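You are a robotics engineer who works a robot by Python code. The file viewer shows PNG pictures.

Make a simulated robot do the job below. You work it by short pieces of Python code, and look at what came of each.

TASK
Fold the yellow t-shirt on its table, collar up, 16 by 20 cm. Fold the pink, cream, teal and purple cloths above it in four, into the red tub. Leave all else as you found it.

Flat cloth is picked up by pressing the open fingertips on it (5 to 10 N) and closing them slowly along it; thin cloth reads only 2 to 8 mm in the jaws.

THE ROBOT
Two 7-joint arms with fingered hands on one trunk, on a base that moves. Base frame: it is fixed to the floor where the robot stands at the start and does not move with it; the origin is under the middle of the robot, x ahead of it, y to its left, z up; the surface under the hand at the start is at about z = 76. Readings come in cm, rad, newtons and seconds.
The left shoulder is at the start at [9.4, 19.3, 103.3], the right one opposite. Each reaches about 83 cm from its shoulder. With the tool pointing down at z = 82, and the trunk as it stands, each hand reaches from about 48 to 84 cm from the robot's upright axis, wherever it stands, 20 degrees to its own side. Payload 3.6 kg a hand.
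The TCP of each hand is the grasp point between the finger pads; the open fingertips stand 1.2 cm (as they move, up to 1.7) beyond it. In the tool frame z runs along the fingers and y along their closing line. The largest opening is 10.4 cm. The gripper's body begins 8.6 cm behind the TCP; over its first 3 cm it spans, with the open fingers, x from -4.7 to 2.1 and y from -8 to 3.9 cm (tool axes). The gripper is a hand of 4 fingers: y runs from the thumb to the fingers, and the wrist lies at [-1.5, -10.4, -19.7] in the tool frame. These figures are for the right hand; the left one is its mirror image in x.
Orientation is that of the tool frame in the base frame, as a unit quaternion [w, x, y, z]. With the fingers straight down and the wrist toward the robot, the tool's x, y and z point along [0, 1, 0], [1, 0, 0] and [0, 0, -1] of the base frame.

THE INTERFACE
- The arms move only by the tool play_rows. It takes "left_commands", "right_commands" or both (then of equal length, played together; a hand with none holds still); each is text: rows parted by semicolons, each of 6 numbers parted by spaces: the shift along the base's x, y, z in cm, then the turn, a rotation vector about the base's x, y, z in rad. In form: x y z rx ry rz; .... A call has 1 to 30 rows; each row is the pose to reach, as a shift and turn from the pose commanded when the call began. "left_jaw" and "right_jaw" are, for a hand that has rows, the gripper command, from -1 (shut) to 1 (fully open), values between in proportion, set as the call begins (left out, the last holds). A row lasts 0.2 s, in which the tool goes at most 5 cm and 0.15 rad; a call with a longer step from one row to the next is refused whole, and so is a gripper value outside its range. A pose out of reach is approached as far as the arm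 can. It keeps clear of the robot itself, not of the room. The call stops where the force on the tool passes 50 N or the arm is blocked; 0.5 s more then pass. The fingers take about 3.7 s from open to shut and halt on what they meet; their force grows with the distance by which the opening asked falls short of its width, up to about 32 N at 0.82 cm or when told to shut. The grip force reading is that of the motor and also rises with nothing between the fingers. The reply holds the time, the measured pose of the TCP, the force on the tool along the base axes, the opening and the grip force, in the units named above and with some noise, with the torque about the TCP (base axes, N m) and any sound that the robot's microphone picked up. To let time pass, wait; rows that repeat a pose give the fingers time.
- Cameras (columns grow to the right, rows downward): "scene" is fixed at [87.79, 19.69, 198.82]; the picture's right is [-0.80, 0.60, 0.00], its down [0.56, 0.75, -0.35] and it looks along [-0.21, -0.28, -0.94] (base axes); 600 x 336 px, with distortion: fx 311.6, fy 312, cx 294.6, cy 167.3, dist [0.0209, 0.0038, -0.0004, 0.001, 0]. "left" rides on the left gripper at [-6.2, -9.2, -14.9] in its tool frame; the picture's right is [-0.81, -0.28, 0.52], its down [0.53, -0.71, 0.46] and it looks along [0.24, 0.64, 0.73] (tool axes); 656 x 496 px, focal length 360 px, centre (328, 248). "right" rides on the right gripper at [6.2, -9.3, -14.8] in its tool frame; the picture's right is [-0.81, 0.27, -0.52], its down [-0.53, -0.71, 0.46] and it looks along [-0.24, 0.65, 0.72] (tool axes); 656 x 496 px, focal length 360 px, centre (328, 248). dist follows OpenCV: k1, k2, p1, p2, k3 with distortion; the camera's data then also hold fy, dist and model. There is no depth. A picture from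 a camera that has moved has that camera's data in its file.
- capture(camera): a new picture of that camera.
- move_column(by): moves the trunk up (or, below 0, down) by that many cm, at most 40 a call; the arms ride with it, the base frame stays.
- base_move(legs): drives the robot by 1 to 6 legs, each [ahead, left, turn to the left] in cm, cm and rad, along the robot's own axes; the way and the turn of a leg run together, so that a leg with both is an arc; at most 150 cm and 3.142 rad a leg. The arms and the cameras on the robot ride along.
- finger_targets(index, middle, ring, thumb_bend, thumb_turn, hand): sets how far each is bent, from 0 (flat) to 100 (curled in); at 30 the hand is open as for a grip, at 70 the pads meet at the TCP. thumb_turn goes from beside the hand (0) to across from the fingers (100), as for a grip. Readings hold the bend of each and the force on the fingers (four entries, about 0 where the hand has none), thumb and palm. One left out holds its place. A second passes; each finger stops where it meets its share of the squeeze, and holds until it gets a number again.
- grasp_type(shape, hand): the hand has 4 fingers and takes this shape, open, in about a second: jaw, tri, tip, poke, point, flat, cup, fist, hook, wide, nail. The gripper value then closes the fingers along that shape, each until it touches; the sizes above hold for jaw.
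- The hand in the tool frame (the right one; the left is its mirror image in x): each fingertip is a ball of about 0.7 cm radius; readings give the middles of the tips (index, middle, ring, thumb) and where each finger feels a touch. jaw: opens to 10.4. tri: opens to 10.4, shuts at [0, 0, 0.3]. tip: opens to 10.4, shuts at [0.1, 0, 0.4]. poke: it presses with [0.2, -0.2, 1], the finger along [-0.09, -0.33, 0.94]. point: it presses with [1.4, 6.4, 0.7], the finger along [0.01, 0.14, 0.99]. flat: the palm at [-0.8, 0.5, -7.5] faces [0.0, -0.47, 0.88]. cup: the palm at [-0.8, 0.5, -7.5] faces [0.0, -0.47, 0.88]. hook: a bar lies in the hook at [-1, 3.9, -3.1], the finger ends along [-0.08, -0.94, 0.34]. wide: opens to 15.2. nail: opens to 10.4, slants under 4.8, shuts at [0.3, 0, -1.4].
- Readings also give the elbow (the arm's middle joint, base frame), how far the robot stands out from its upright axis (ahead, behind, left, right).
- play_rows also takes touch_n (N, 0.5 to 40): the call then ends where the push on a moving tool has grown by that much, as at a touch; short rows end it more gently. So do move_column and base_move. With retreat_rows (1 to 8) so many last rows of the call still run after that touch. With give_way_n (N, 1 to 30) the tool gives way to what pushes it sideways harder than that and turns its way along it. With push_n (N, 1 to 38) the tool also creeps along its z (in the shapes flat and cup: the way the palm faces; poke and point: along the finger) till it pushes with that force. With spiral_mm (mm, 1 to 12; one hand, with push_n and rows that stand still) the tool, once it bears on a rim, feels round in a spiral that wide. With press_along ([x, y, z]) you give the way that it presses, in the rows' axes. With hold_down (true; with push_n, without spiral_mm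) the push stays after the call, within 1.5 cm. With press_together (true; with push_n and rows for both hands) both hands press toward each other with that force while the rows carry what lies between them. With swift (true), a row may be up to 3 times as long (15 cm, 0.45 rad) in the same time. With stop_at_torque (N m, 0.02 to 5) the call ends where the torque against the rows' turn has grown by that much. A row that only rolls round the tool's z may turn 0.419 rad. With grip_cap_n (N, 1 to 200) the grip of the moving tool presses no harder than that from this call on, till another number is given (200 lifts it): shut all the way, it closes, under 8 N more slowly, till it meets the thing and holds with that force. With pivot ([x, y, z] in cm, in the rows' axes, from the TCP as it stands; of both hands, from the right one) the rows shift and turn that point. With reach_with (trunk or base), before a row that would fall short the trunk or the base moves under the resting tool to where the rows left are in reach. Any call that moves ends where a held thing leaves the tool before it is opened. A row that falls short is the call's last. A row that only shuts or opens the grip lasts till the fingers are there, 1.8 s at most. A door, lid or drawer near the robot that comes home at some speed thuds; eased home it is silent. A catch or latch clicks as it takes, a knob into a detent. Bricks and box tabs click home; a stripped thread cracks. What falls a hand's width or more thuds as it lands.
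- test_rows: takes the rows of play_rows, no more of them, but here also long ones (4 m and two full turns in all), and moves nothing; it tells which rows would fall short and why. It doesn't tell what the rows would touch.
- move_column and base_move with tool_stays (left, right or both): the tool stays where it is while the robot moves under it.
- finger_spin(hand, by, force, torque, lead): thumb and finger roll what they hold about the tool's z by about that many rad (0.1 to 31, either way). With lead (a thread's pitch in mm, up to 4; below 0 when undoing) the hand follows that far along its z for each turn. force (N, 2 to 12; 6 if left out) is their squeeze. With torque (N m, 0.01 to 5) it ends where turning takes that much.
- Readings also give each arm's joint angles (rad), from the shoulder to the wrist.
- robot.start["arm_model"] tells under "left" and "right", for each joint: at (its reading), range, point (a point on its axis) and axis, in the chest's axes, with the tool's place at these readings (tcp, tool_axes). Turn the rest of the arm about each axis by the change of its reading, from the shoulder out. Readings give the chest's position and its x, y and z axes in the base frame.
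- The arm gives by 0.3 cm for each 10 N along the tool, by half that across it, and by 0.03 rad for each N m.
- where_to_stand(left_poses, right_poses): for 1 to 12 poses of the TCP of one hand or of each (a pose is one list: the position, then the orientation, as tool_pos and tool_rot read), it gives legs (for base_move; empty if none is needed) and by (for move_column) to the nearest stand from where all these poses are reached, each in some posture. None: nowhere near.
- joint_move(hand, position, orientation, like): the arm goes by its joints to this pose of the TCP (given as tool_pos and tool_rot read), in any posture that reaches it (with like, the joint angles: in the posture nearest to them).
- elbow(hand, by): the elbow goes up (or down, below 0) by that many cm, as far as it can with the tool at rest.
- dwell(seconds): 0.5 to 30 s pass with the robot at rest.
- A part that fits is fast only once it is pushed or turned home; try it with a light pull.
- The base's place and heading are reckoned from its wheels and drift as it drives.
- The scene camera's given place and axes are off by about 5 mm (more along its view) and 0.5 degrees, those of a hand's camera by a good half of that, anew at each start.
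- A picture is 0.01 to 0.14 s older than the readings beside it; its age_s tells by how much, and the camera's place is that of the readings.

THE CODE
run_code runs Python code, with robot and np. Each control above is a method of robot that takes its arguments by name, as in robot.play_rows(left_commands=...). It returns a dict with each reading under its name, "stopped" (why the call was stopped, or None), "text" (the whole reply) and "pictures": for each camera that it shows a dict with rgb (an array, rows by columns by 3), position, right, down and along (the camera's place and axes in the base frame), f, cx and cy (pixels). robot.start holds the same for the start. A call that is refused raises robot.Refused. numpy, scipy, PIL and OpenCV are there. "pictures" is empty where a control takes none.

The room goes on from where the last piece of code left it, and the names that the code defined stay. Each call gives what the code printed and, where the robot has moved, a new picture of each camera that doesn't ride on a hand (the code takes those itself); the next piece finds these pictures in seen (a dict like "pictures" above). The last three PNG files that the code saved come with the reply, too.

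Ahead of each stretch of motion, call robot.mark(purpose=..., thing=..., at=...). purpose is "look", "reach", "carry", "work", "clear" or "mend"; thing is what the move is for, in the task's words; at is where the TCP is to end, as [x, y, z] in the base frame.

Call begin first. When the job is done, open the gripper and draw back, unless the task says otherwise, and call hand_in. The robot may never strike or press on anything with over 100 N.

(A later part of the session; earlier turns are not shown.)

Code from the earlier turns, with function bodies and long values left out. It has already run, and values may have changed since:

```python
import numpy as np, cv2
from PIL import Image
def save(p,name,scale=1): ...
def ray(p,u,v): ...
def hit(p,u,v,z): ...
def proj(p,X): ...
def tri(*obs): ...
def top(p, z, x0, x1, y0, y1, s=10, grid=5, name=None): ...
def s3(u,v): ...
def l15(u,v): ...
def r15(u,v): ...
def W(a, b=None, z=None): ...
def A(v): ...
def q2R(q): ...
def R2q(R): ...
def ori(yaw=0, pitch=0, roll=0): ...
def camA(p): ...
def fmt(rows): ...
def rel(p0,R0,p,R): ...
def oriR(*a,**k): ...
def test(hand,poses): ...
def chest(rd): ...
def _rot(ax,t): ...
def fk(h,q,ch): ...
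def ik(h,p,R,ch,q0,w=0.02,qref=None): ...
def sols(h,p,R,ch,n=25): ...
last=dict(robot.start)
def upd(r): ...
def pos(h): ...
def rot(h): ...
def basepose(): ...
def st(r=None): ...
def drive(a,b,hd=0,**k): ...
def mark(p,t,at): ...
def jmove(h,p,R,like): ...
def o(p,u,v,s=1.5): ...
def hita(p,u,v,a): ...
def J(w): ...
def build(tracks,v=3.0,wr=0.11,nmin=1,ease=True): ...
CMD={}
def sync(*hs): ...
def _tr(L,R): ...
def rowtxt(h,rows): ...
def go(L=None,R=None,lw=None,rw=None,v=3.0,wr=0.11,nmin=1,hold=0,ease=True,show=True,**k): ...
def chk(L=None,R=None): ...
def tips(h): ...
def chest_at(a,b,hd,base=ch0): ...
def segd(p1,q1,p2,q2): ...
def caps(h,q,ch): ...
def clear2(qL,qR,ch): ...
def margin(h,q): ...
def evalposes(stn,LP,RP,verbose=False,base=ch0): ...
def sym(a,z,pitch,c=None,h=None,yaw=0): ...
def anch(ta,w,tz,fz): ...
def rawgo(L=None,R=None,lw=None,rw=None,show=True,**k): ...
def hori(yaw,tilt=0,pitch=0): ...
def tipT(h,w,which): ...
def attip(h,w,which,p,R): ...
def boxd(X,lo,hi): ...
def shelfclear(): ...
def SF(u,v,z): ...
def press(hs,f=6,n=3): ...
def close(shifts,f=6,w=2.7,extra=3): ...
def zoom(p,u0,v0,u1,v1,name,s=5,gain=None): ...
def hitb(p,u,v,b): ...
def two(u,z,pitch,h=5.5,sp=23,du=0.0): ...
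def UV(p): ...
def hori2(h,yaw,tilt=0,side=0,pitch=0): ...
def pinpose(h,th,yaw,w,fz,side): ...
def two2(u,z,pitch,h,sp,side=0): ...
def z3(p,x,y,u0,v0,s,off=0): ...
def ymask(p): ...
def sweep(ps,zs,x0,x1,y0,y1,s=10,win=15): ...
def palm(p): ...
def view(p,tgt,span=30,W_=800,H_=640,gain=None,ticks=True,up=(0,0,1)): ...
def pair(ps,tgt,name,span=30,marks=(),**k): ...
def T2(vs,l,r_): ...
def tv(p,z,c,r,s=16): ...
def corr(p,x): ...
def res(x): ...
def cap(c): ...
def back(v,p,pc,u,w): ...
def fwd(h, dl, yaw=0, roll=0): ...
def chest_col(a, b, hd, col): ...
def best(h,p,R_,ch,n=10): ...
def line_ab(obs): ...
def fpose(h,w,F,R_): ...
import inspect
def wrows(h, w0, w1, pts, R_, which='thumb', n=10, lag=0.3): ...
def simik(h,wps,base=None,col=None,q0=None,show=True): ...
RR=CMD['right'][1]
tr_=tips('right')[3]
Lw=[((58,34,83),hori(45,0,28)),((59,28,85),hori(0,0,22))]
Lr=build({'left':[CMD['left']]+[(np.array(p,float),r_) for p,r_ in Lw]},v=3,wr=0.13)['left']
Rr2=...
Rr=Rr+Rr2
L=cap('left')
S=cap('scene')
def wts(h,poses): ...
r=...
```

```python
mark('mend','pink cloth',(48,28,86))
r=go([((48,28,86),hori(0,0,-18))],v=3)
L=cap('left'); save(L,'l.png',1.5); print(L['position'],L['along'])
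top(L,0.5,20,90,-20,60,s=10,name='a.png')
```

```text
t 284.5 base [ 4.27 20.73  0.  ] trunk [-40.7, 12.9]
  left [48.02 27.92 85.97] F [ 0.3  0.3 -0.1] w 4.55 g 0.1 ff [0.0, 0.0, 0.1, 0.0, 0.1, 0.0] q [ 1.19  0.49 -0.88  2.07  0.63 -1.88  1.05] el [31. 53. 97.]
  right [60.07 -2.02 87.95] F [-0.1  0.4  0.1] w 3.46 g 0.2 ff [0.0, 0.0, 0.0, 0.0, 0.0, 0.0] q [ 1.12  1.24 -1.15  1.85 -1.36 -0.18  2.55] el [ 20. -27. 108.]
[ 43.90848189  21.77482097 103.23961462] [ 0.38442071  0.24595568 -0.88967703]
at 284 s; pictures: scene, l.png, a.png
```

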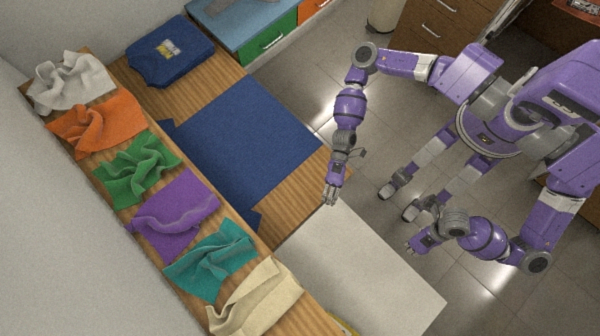

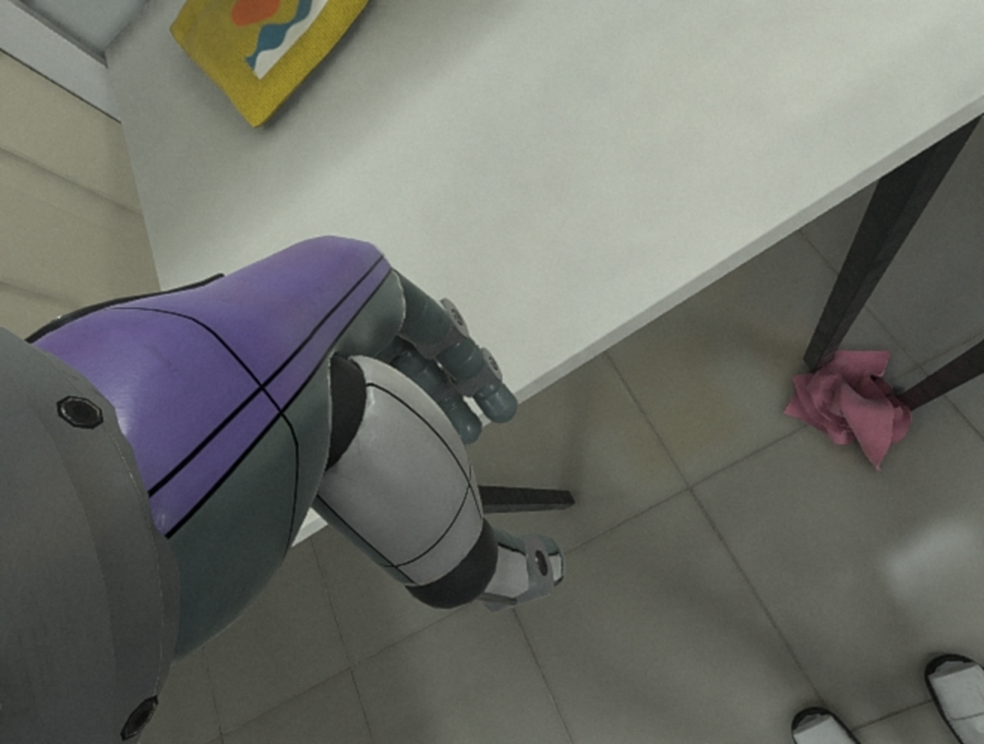

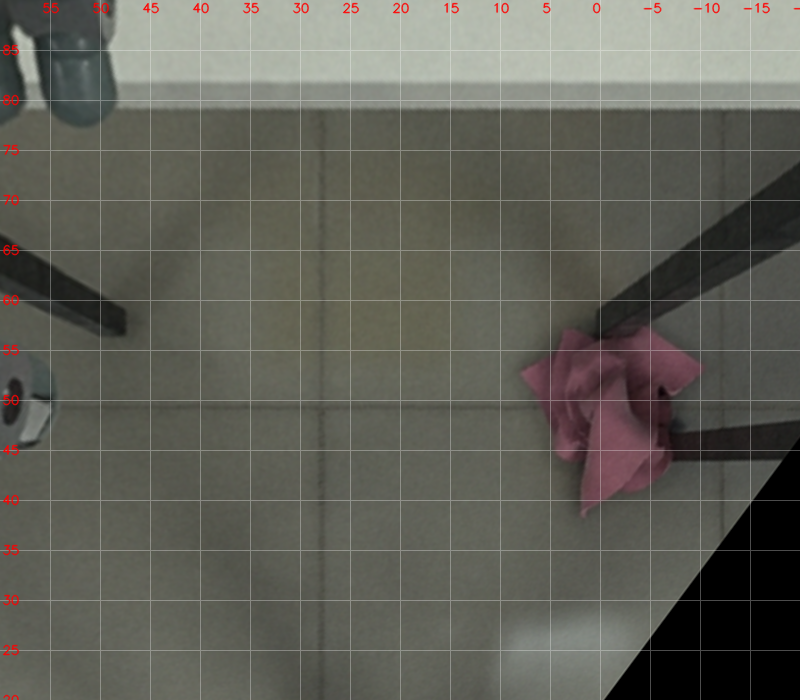

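```python
Lfloor=L
zoom(L,500,210,640,330,'a.png',s=8)
for p in [(41,1,1.3),(44,0,3)]:
  for yaw,pit in [(0,-20),(0,-10),(0,0),(0,10),(45,0),(90,0)]:
    r=wts('right',[(p,hori(yaw,0,pit))]); print(p,yaw,pit,r['text'].replace('\n',' ')[:200])
print({k:v for k,v in robot.start.items() if k in ('stands out','chest position','chest axes','trunk travel left (down, up)')})
```

```text
(41, 1, 1.3) 0 -20 legs: [[7.5, 0.0, 0.0]] by: -40.0
(41, 1, 1.3) 0 -10 legs: [[7.5, 0.0, 0.0]] by: -40.0
(41, 1, 1.3) 0 0 legs: [[7.5, 0.0, 0.0]] by: -40.0
(41, 1, 1.3) 0 10 legs: None by: None
(41, 1, 1.3) 45 0 legs: [[7.5, -7.5, 0.0]] by: -40.0
(41, 1, 1.3) 90 0 legs: [[7.5, -22.5, 0.0], [0.0, 0.0, 0.524]] by: -40.0
(44, 0, 3) 0 -20 legs: [[7.5, 0.0, 0.0]] by: -40.0
(44, 0, 3) 0 -10 legs: [[7.5, 0.0, 0.0]] by: -40.0
(44, 0, 3) 0 0 legs: [[7.5, 0.0, 0.0]] by: -40.0
(44, 0, 3) 0 10 legs: [[7.5, -7.5, 0.0], [0.0, 0.0, 0.262]] by: -40.0
(44, 0, 3) 45 0 legs: [[7.5, -7.5, 0.0]] by: -40.0
(44, 0, 3) 90 0 legs: [[7.5, -15.0, 0.0], [0.0, 0.0, 0.262]] by: -40.0
{'trunk travel left (down, up)': [-26.0, 27.6], 'stands out': [51.0, 29.0, 44.0, 41.0], 'chest position': [7.77, -0.0, 104.44], 'chest axes': [[0.8066, 0.0, -0.5911], [0.0, 1.0, 0.0], [0.5911, 0.0, 0.8066]]}
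at 284 s; pictures: scene, a.png
```

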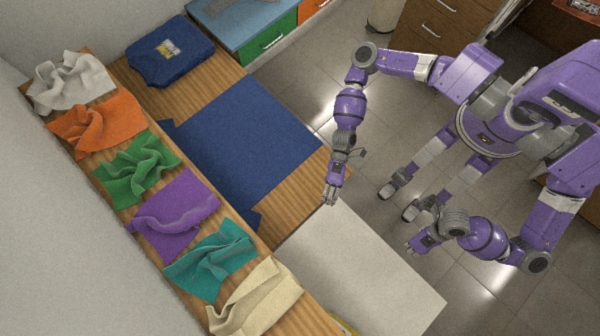

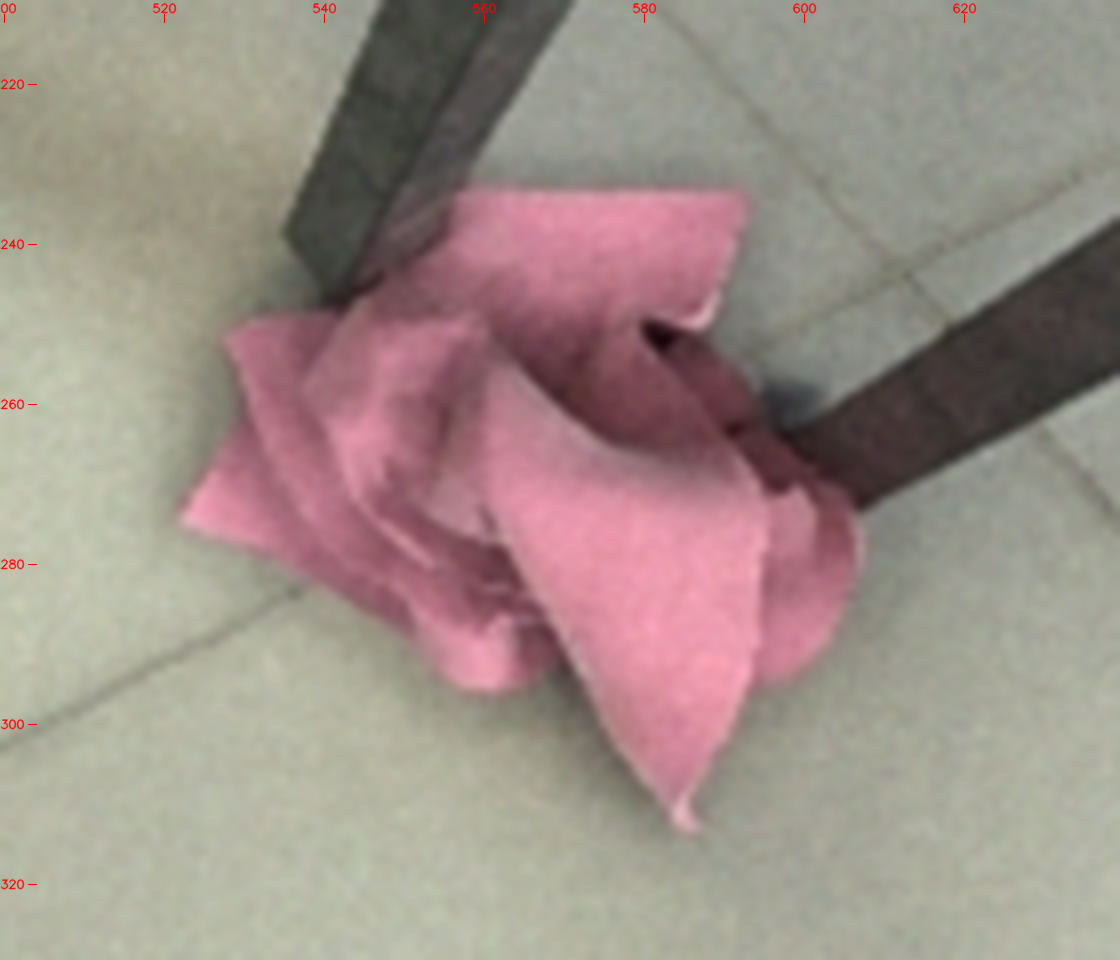

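```python
BOX={'white':([54,-4.3,72],[112.5,51.3,76]),'wood':([42,-100,71],[112,-5,76.5]),'wl1':([56.5,-3,0],[59.5,0,72]),'wl2':([56.5,47.5,0],[59.5,50.5,72]),'wdl':([43.5,-11,0],[47.5,-7,72]),'shelf':([88.4,-100,109.2],[113,52,111]),'tub':([90.7,34.3,111],[108,51,120])}
def roomclear(h,q,ch,boxes=None):
    best=(99,None)
    for i,(a,b,r_) in enumerate(caps(h,np.array(q),ch)):
        X=A(a+(b-a)*np.linspace(0,1,15)[:,None])
        for n,(lo,hi) in BOX.items():
            if boxes and n not in boxes: continue
            d=boxd(X,lo,hi).min()-r_
            if d<best[0]: best=(round(float(d),1),n,i)
    return best
def simpath(Lw=None,Rw=None,ch=None,q0=None,every=2):
    rows=build(_tr(Lw,Rw),4,0.13); ch=chest(last) if ch is None else ch; out={}
    for h in rows:
        q=np.array(last[h+'_joint angles']) if q0 is None else q0[h]
        for i,(p,R_) in enumerate(rows[h]):
            q,e,ea=ik(h,W(p),R_,ch,q)
            if i%every==0 or i==len(rows[h])-1: print(h,p.round(0),q.round(2),round(e,1),round(ea,2),roomclear(h,q,ch))
        out[h]=q
    return out
Rw=[((52,4,88),hori(10,0,15)),((46,6,82),hori(5,0,0)),((40,5,68),hori(0,0,-5)),((36,3,58),hori(0,0,-5))]
Lw=[((46,30,84),hori(0,0,-15)),((43,32,78),hori(0,0,-10)),((38,34,68),hori(0,0,-5)),((34,35,60),hori(0,0,-5))]
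qq=simpath(Lw,Rw)
r=chk(Lw,Rw)
```

```text
left [48. 28. 86.] [ 1.18  0.5  -0.88  2.08  0.63 -1.87  1.05] 0.0 0.0 (9.7, 'white', 3)
left [47. 29. 86.] [ 1.16  0.53 -0.89  2.12  0.61 -1.85  1.05] 0.0 0.0 (9.6, 'white', 3)
left [46. 30. 84.] [ 1.11  0.58 -0.89  2.17  0.57 -1.82  1.06] 0.0 0.0 (9.2, 'white', 3)
left [44. 31. 81.] [ 0.99  0.67 -0.94  2.24  0.44 -1.69  1.09] 0.0 0.0 (8.3, 'white', 3)
left [42. 33. 76.] [ 0.83  0.76 -1.01  2.24  0.24 -1.5   1.15] 0.0 0.0 (8.7, 'white', 3)
left [39. 34. 71.] [ 0.71  0.8  -1.07  2.19  0.06 -1.35  1.22] 0.0 0.0 (9.9, 'white', 3)
left [37. 34. 66.] [ 0.6   0.8  -1.12  2.08 -0.11 -1.2   1.3 ] 0.0 0.0 (12.3, 'white', 3)
left [35. 35. 61.] [ 0.53  0.77 -1.15  1.94 -0.23 -1.07  1.38] 0.0 0.0 (15.0, 'white', 3)
left [34. 35. 60.] [ 0.51  0.76 -1.15  1.91 -0.25 -1.05  1.4 ] 0.0 0.0 (15.8, 'white', 3)
right [60. -1. 88.] [ 1.29  1.26 -1.36  1.91 -0.99 -0.24  2.23] 0.0 0.0 (9.8, 'wood', 3)
right [57.  1. 88.] [ 1.64  1.25 -1.72  2.13 -0.2  -0.56  1.6 ] 0.0 0.0 (10.3, 'white', 3)
right [53.  3. 88.] [ 1.74  1.16 -1.77  2.3   0.14 -0.97  1.44] 0.0 0.0 (10.5, 'white', 3)
right [48.  5. 85.] [ 1.74  1.05 -1.78  2.37  0.33 -1.21  1.48] 0.0 0.0 (9.1, 'white', 3)
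right [44.  6. 79.] [ 1.61  0.99 -1.84  2.31  0.28 -1.24  1.58] 0.0 0.0 (7.6, 'wood', 3)
right [42.  5. 72.] [ 1.46  0.94 -1.9   2.19  0.13 -1.19  1.69] 0.0 0.0 (5.9, 'wood', 2)
right [39.  5. 65.] [ 1.31  0.88 -1.94  2.03 -0.02 -1.11  1.81] 0.0 0.0 (4.9, 'wood', 2)
right [37.  3. 59.] [ 1.19  0.83 -1.96  1.84 -0.17 -1.02  1.92] 0.0 0.0 (5.5, 'wood', 2)
right [36.  3. 58.] [ 1.16  0.82 -1.96  1.8  -0.2  -1.    1.95] 0.0 0.0 (6.1, 'wood', 2)
every row is in reach
at 284 s; pictures: scene
```

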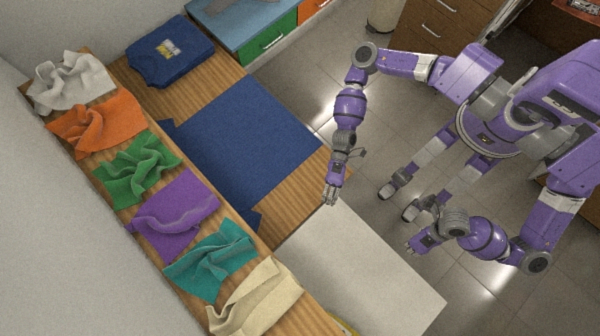

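```python
Rw[-1]=((32,3,58),hori(0,0,-5)); Lw[-1]=((30,37,62),hori(-25,0,-5))
r=chk(Lw,Rw)
if 'every row' in r['text']:
    mark('mend','pink cloth',(41,1,2))
    r=go(Lw,Rw,v=3.5,rw=5)
    r=upd(robot.move_column(by=-40)); sync(); st(r)
    print(last['chest position'],last['chest axes'],last['stands out'])
    L=cap('left'); R=cap('right')
    im=np.hstack([L['rgb'],R['rgb']]); Image.fromarray(im).save('lr.png')
```

```text
every row is in reach
t 288.9 base [ 4.28 20.73  0.  ] trunk [-40.7, 12.9]
  left [29.99 37.02 61.97] F [-0.  -0.2  0.2] w 4.55 g 0.1 ff [0.0, 0.1, 0.1, 0.1, 0.1, 0.0] q [ 0.52  1.   -1.23  2.02 -0.19 -0.71  1.14] el [13. 65. 98.]
  right [32.03  2.99 57.97] F [-0.  -0.3 -0.2] w 4.79 g 0.1 ff [0.0, 0.1, 0.0, 0.1, 0.0, 0.0] q [ 1.08  0.84 -1.97  1.85 -0.29 -1.06  1.98] el [ 23. -20.  98.]
t 292.4 base [ 4.27 20.73  0.  ] trunk [-17.2, 36.4]
  left [29.98 37.02 38.51] F [-0.1  0.1  0.1] w 4.55 g 0.1 ff [0.0, 0.0, 0.0, 0.1, 0.0, 0.1] q [ 0.56  1.01 -1.15  2.07 -0.35 -0.72  1.19] el [15. 65. 75.]
  right [32.1   3.01 34.54] F [ 0.1 -0.3  0. ] w 4.79 g 0.1 ff [0.0, 0.1, 0.0, 0.0, 0.1, 0.1] q [ 1.17  0.88 -1.91  1.91 -0.41 -1.11  1.99] el [ 25. -21.  74.]
[12.2, 22.51, 95.35] [[0.7485, 0.0893, -0.6571], [-0.1185, 0.993, 0.0], [0.6525, 0.0779, 0.7538]] [34.0, 30.0, 52.0, 49.0]
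at 292 s; pictures: scene, lr.png
```

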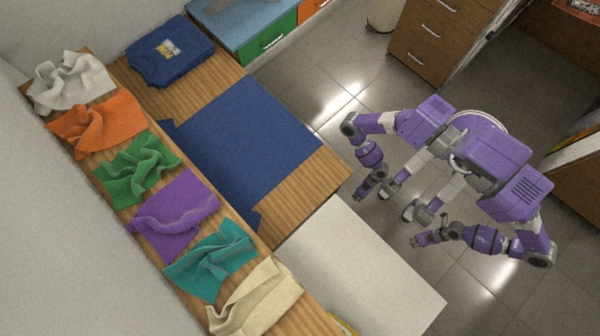

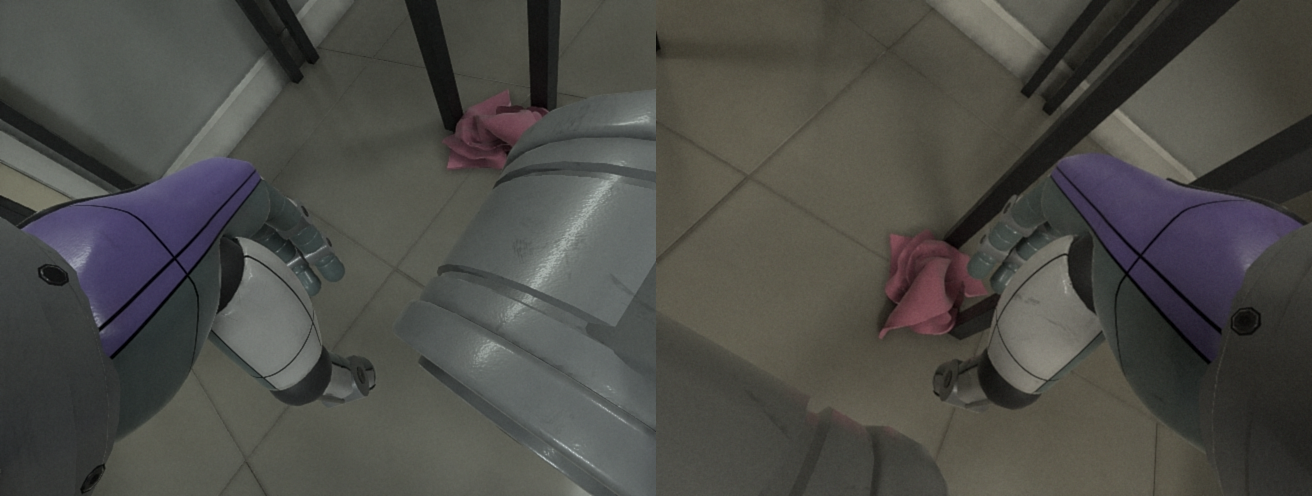

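```python
print('\n'.join(l for l in r['text'].split('\n') if not l.startswith(('left_','right_'))))
print(L['position'],R['position'])
print(tri((Lfloor,586,313),(R,880-656,338)))
print(tri((Lfloor,522,274),(R,891-656,235)),tri((L,447,168),(R,891-656,235)))
S=cap('scene'); zoom(S,330,90,570,290,'s.png',s=4)
zoom(R,200,210,360,360,'a.png',s=6);
```

```text
t: 292.4
right hand out of reach, approached as far as the arm can: row 1 (row 1: the arm would meet the robot's body; short by 16.4 cm and 0.0 rad)
trunk travel left (down, up): [-17.2, 36.4]
robot x, y, heading: [1.76, 21.09, 0.12]
stands out: [34.0, 30.0, 52.0, 49.0]
chest position: [12.2, 22.51, 95.35]
chest axes: [[0.7485, 0.0893, -0.6571], [-0.1185, 0.993, 0.0], [0.6525, 0.0779, 0.7538]]
stops so far: 1
[20.39657922 35.37900484 54.59486404] [24.26951572  9.09642924 50.59603681]
(array([38.4,  1.9,  1.2]), [0.07, 0.07])
(array([52.8,  8. ,  1.2]), [0.04, 0.04]) (array([53. ,  8. ,  0.6]), [0.03, 0.03])
at 292 s; pictures: s.png, a.png
```

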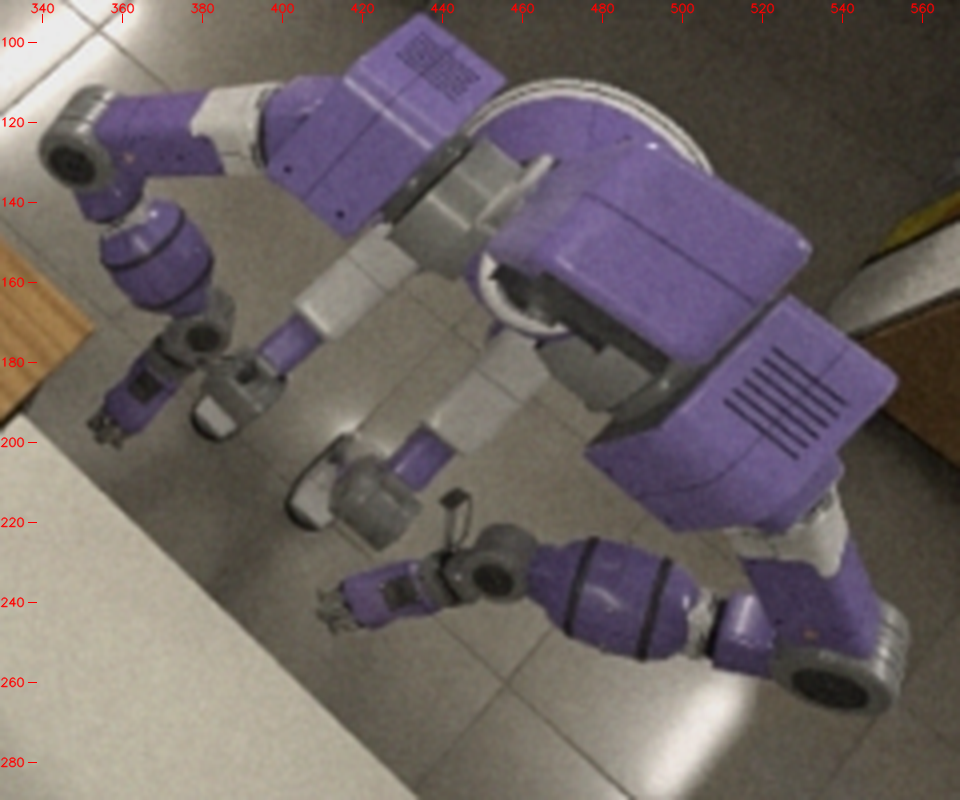

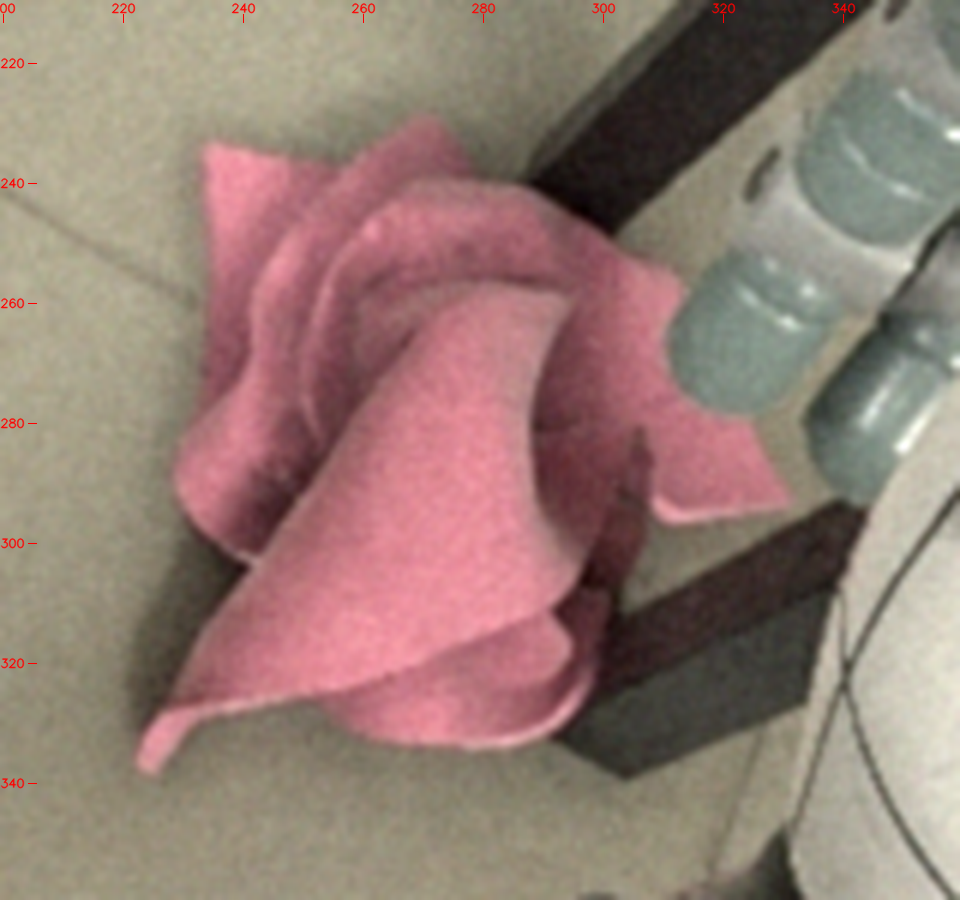

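```python
Rw=[((31,-1,33),hori(35,0,-5))]; Lw=[((28,43,38),hori(-35,0,-5))]
qq=simpath(Lw,Rw,every=10)
r=chk(Lw,Rw)
def note(r): 
    t=[l for l in r['text'].split('\n') if not l.startswith(('left_','right_','chest','stands','robot x','trunk travel','t:','stops so'))]
    if t: print('NOTE:',t)
if 'every row' in r['text']:
    r=go(Lw,Rw,v=3,show=False); note(r)
    r=drive(12,22.3,0); note(r); sync()
    r=upd(robot.move_column(by=-17)); note(r); sync(); st(r)
    print(last['chest position'],last['chest axes'],last['stands out'])
    print(roomclear('right',last['right_joint angles'],chest(last)),roomclear('left',last['left_joint angles'],chest(last)))
    R2=cap('right'); save(R2,'r.png',1.5)
```

```text
left [30. 37. 38.] [ 0.55  1.03 -1.15  2.06 -0.36 -0.7   1.2 ] 0.0 0.0 (23.2, 'wl2', 3)
left [28. 43. 38.] [ 0.5   1.18 -1.12  1.99 -0.47 -0.42  1.25] 0.0 0.0 (23.5, 'wl2', 3)
right [32.  3. 34.] [ 1.18  0.89 -1.93  1.9  -0.43 -1.07  1.97] 0.0 0.0 (9.9, 'wdl', 3)
right [31. -1. 33.] [ 1.28  1.03 -2.04  1.76 -0.79 -0.53  1.9 ] 0.0 0.0 (8.6, 'wdl', 3)
every row is in reach
NOTE: ["left joints allow a turn about the tool's z of: [1.047, -3.316]", "right joints allow a turn about the tool's z of: [4.189, -4.712]"]
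t 298.2 base [12.37 22.54 -0.  ] trunk [-0.2, 53.4]
  left [35.73 44.62 20.95] F [ 0.3 -0.2  0.4] w 4.55 g 0.0 ff [0.0, 0.1, 0.0, 0.0, 0.0, 0.1] q [ 0.06  1.   -0.54  1.99 -0.22 -0.3   0.72] el [18. 67. 63.]
  right [38.57  0.58 15.92] F [ 0.1 -0.2 -0.3] w 4.79 g 0.1 ff [0.0, 0.0, 0.0, 0.1, 0.1, 0.1] q [ 0.46  0.99 -0.93  1.77 -0.49 -0.28  1.12] el [ 23. -22.  59.]
[24.3, 25.56, 79.0] [[0.6694, 0.0812, -0.7384], [-0.1204, 0.9927, 0.0], [0.7331, 0.0889, 0.6743]] [39.0, 29.0, 52.0, 52.0]
(2.8, 'wdl', 2) (15.7, 'wl2', 3)
at 298 s; pictures: scene, r.png
```

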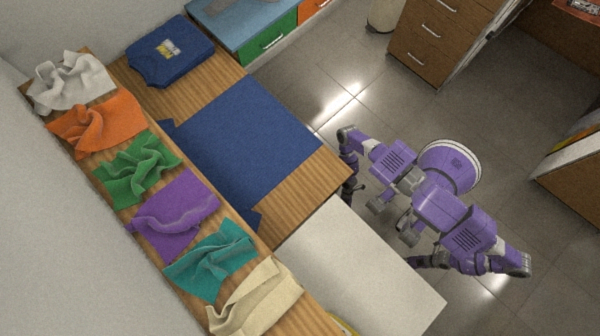

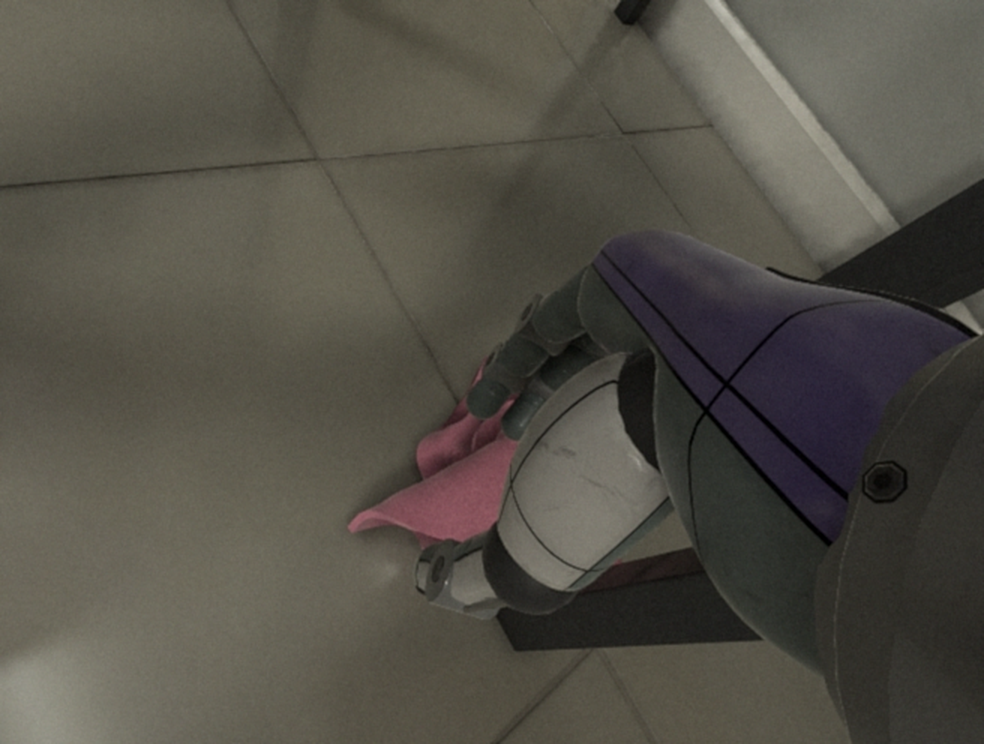

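```python
print(R2['position'])
print('tip',tri((R2,233.5,353),(R,224,338)), hit(R2,233.5,353,1.2))
V=pair([R,R2],(42,0,2),'p.png',span=20,gain=1.9)
top(R2,2.5,32,52,-10,10,s=35,name='a.png');
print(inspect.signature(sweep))
```

```text
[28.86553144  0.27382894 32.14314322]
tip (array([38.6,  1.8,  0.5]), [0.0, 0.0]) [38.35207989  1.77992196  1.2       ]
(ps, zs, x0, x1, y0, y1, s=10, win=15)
at 298 s; pictures: p.png, a.png
```

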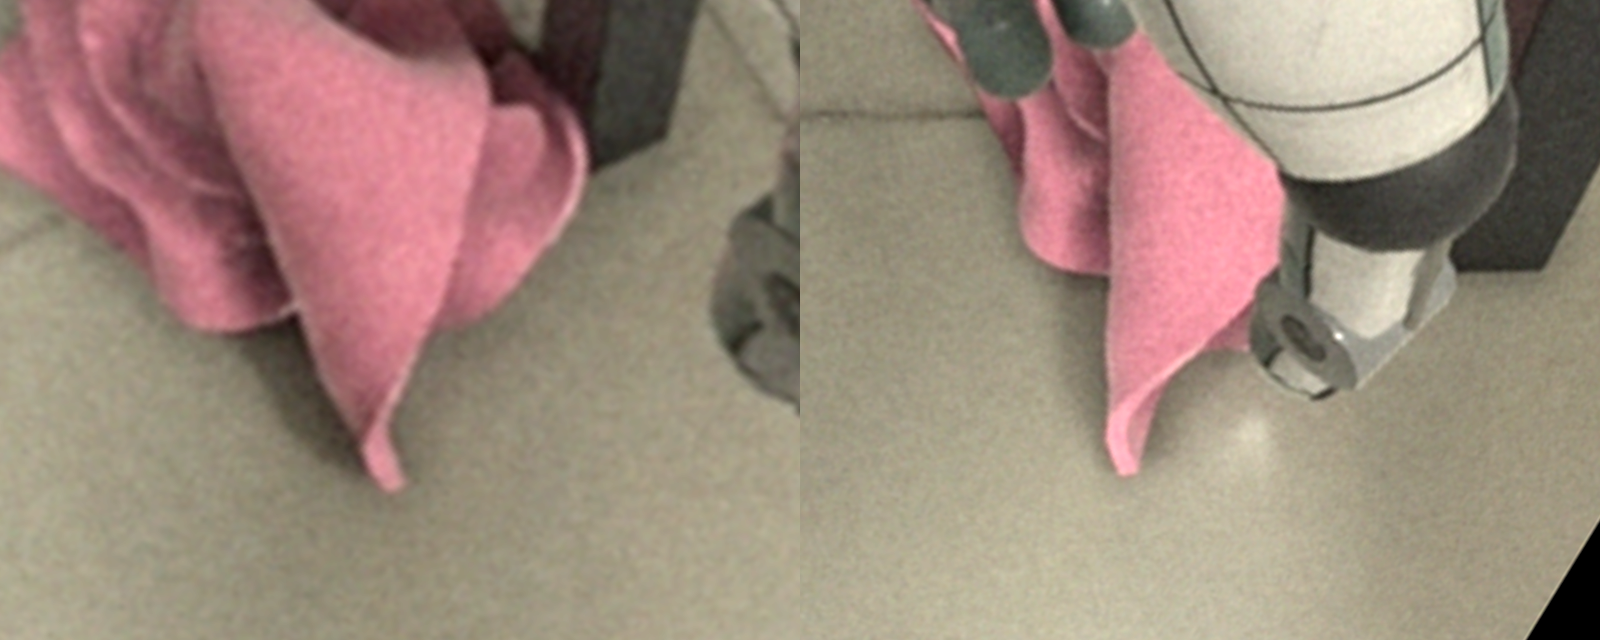

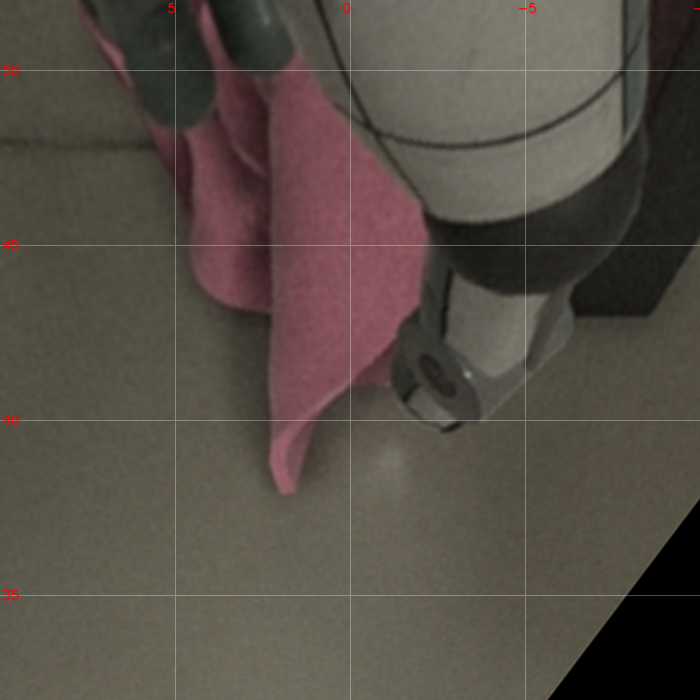

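```python
print(hit(R2,345,432,0),hit(R2,332,410,0))
for yaw,pit in [(50,0),(60,0),(60,6),(70,6),(60,12)]:
    RR=hori(yaw,0,pit)
    Rw=[((38.3,1.6,6),RR),((38.7,1.6,1.7),RR),((40.2,1.7,1.5),RR)]
    print(yaw,pit); qq=simpath(None,Rw,every=20); r=chk(None,Rw)
```

```text
[44.41075115 -9.31718588  0.        ] [44.32197993 -7.08571525  0.        ]
50 0
right [38.  1. 14.] [ 0.46  0.95 -0.92  1.7  -0.53 -0.23  1.1 ] 0.0 0.0 (3.1, 'wdl', 2)
right [40.  2.  2.] [ 0.63  0.43 -0.66  0.79 -0.7   0.38  0.69] 0.0 0.0 (2.3, 'wdl', 2)
every row is in reach
60 0
right [38.  1. 15.] [ 0.47  0.97 -0.94  1.72 -0.51 -0.24  1.1 ] 0.0 0.0 (3.0, 'wdl', 2)
right [40.  2.  2.] [ 0.72  0.47 -0.83  0.75 -0.68  0.43  0.66] 0.0 0.0 (1.2, 'wdl', 1)
every row is in reach
60 6
right [39.  1. 15.] [ 0.45  0.97 -0.92  1.73 -0.53 -0.25  1.11] 0.0 0.0 (3.0, 'wdl', 2)
right [40.  2.  2.] [ 0.64  0.4  -0.57  0.72 -0.76  0.51  0.48] 0.0 0.0 (2.5, 'wdl', 2)
every row is in reach
70 6
right [39.  1. 16.] [ 0.46  0.99 -0.94  1.75 -0.51 -0.26  1.1 ] 0.0 0.0 (3.0, 'wdl', 2)
right [40.  2.  2.] [ 0.71  0.44 -0.74  0.7  -0.76  0.53  0.47] 0.0 0.0 (1.5, 'wdl', 1)
every row is in reach
60 12
right [39.  1. 15.] [ 0.44  0.97 -0.9   1.74 -0.54 -0.25  1.11] 0.0 0.0 (3.1, 'wdl', 2)
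right [40.  2.  2.] [ 0.6   0.31 -0.36  0.64 -0.8   0.62  0.27] 0.0 0.0 (3.4, 'wdl', 2)
every row is in reach
at 298 s; pictures: scene
```

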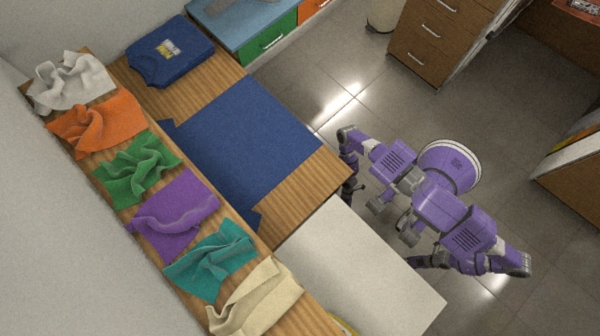

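```python
RR=hori(60,0,12)
Rw=[((38.0,1.6,6),RR),((38.4,1.6,2.3),RR),((39.9,1.6,1.8),RR)]
r=go(None,Rw,rw=3.8,v=2.2); note(r)
R3=cap('right'); v=view(R3,(40,1.5,1.5),span=14,W_=900,H_=700,gain=1.9); Image.fromarray(v['rgb']).save('a.png'); print(tips('right').round(1))
```

```text
t 300.8 base [12.37 22.54 -0.  ] trunk [-0.2, 53.4]
  left [35.73 44.62 20.93] F [0.  0.2 0.7] w 4.55 g 0.0 ff [0.0, 0.0, 0.0, 0.0, 0.0, 0.1] q [ 0.07  1.   -0.54  1.99 -0.22 -0.3   0.72] el [18. 67. 63.]
  right [39.95  1.6   1.85] F [-0.2  0.  -0.2] w 3.95 g 0.1 ff [0.1, 0.0, 0.0, 0.1, 0.0, 0.0] q [ 0.57  0.3  -0.28  0.68 -0.9   0.64  0.31] el [24. -5. 48.]
NOTE: ["right joints allow a turn about the tool's z of: [0.873, -3.142]"]
[[40.8  4.1  1.6]
 [42.2  3.3  1.9]
 [43.6  2.5  2.6]
 [38.6 -0.7  1.2]]
at 301 s; pictures: scene, a.png
```

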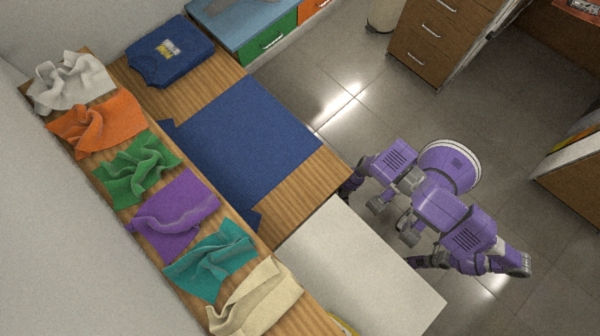

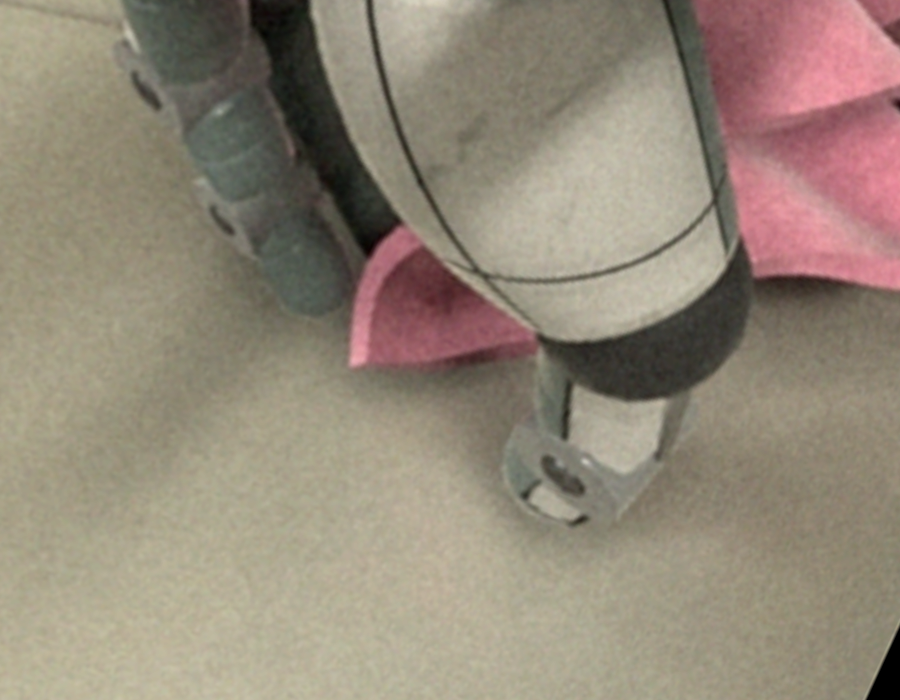

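```python
tp=hit(v,352,365,0.6); print(tp,hit(v,352,365,1.2),hit(v,535,352,0.3))
tgt=np.array([tp[0]+1.7,tp[1]-0.3,1.65]); print(tgt)
p0=CMD['right'][0]
rows=[(p0+(tgt-p0)*min(1,(i+1)/4),RR) for i in range(10)]
r=rawgo(None,rows,rw=0); print(last['right_fingertips'])
R3=cap('right'); v=view(R3,(40,1.5,1.5),span=14,W_=900,H_=700,gain=1.9); Image.fromarray(v['rgb']).save('a.png')
```

```text
[39.99254663  3.21550477  0.6       ] [39.43450772  2.93196596  1.2       ] [41.65441869  0.58308823  0.3       ]
[41.69254663  2.91550477  1.65      ]
t 303.3 base [12.37 22.54 -0.  ] trunk [-0.2, 53.4]
  left [35.73 44.62 20.93] F [0.3 0.2 0.6] w 4.55 g 0.1 ff [0.2, 0.0, 0.0, 0.0, 0.0, 0.0] q [ 0.07  1.   -0.54  1.99 -0.22 -0.3   0.72] el [18. 67. 63.]
  right [41.77  2.92  1.67] F [-0.3  0.   0.4] w 0.0 g 32.3 ff [0.0, 0.0, 0.0, 0.1, 0.0, 0.0] q [ 0.61  0.28 -0.31  0.67 -0.91  0.61  0.34] el [25. -5. 48.]
[[0.61, -0.14, 0.24], [-1.22, 0.19, 0.53], [-2.71, -0.09, 0.0], [-0.13, -0.37, 0.16]]
at 303 s; pictures: scene, a.png
```

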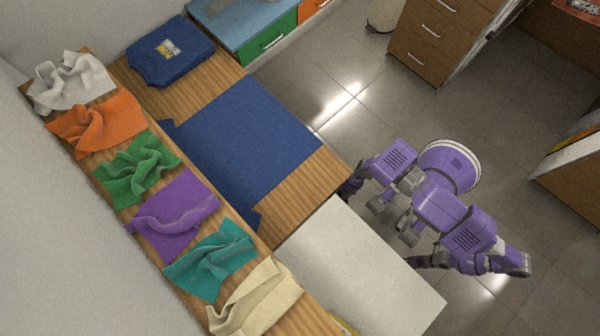

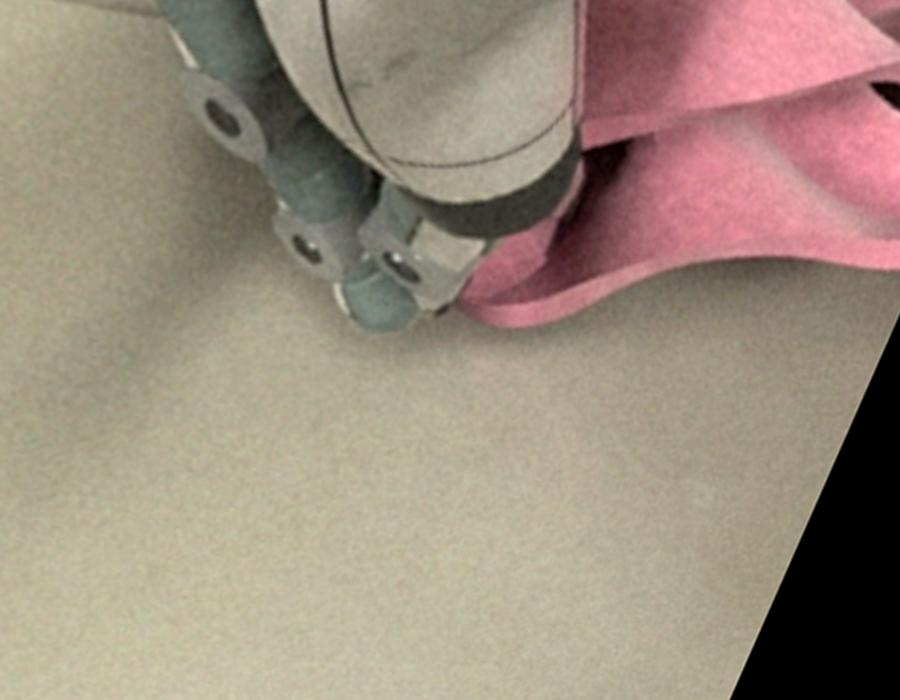

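```python
r=go(None,[((39.5,2.9,8),hori(55,0,8))],v=1.5); print(last['right_fingertips'])
R3=cap('right'); v=view(R3,pos('right'),span=14,W_=900,H_=700,gain=1.9); Image.fromarray(v['rgb']).save('a.png')
```

```text
t 305.3 base [12.37 22.54 -0.  ] trunk [-0.2, 53.4]
  left [35.73 44.62 20.93] F [ 0.2 -0.1  0.3] w 4.55 g 0.0 ff [0.1, 0.1, 0.1, 0.0, 0.1, 0.0] q [ 0.07  1.   -0.54  1.99 -0.22 -0.3   0.72] el [18. 67. 63.]
  right [39.54  2.87  8.03] F [ 0.2 -0.2 -0.3] w 0.0 g 32.1 ff [0.1, 0.1, 0.0, 0.0, 0.0, 0.1] q [ 0.36  0.54 -0.49  1.27 -0.95  0.28  0.79] el [ 18. -12.  52.]
[[0.61, -0.14, 0.24], [-1.24, 0.28, 0.59], [-2.71, -0.09, 0.0], [-0.2, -0.2, 0.23]]
at 305 s; pictures: scene, a.png
```

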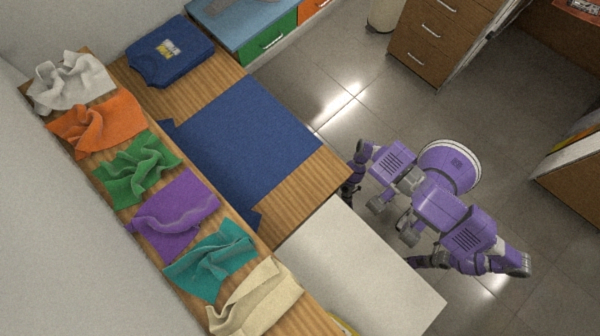

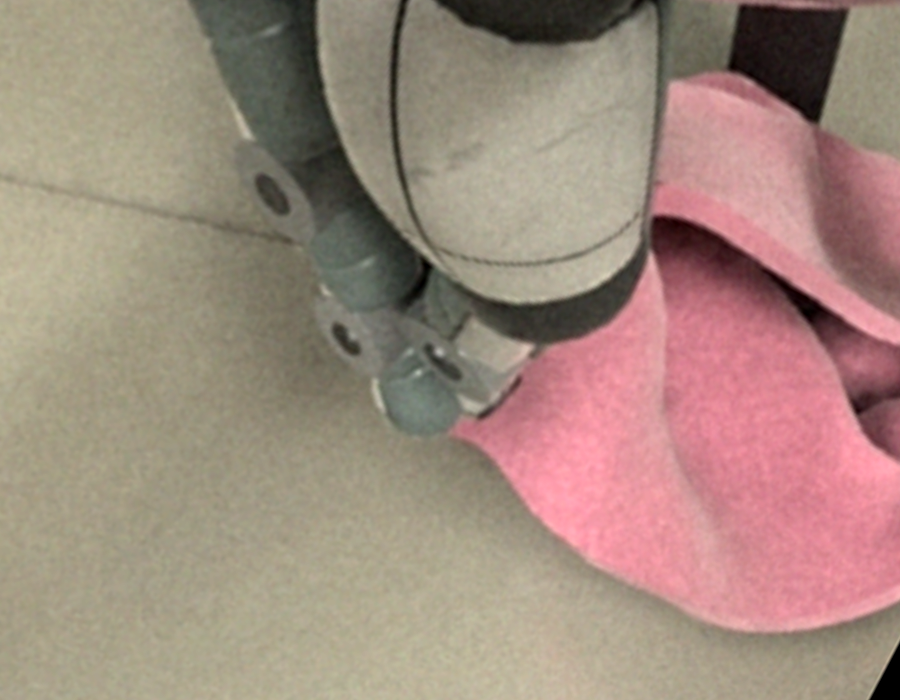

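```python
Rw=[((38.5,2,20),hori(45,0,0)),((38.5,0.8,32),hori(40,0,-5))]
qq=simpath(None,Rw,every=20); r=chk(None,Rw)
if 'every row' in r['text']:
    mark('mend','pink cloth',(45,12,105))
    r=go(None,Rw,v=2.5,show=False)
    R3=cap('right'); save(R3,'r.png')
    r=drive(-2,22.5,0); note(r); sync(); st(r); print(last['right_fingertips'])
    R4=cap('right'); L4=cap('left'); Image.fromarray(np.hstack([L4['rgb'],R4['rgb']])).save('lr.png')
```

```text
right [39.  3.  9.] [ 0.35  0.62 -0.57  1.36 -0.94  0.19  0.88] 0.0 0.0 (4.5, 'wdl', 2)
right [38.  1. 32.] [ 0.36  1.47 -0.89  2.38 -0.39 -0.51  1.18] 0.0 0.0 (2.9, 'wdl', 2)
every row is in reach
t 310.3 base [-1.43 22.32  0.  ] trunk [-0.3, 53.3]
  left [21.51 44.55 20.95] F [0.  0.1 0.6] w 4.55 g 0.1 ff [0.1, 0.1, 0.0, 0.1, 0.0, 0.0] q [ 0.06  1.   -0.54  1.99 -0.22 -0.3   0.72] el [ 3. 67. 63.]
  right [24.47  0.76 31.99] F [ 0.1 -0.3 -0.4] w 0.0 g 31.6 ff [0.0, 0.1, 0.1, 0.0, 0.1, 0.0] q [ 0.43  1.48 -0.97  2.38 -0.43 -0.51  1.21] el [ 14. -28.  72.]
[[0.61, -0.14, 0.24], [-1.2, 0.42, 0.6], [-2.71, -0.09, 0.0], [-0.23, -0.12, 0.23]]
at 311 s; pictures: scene, r.png, lr.png
```

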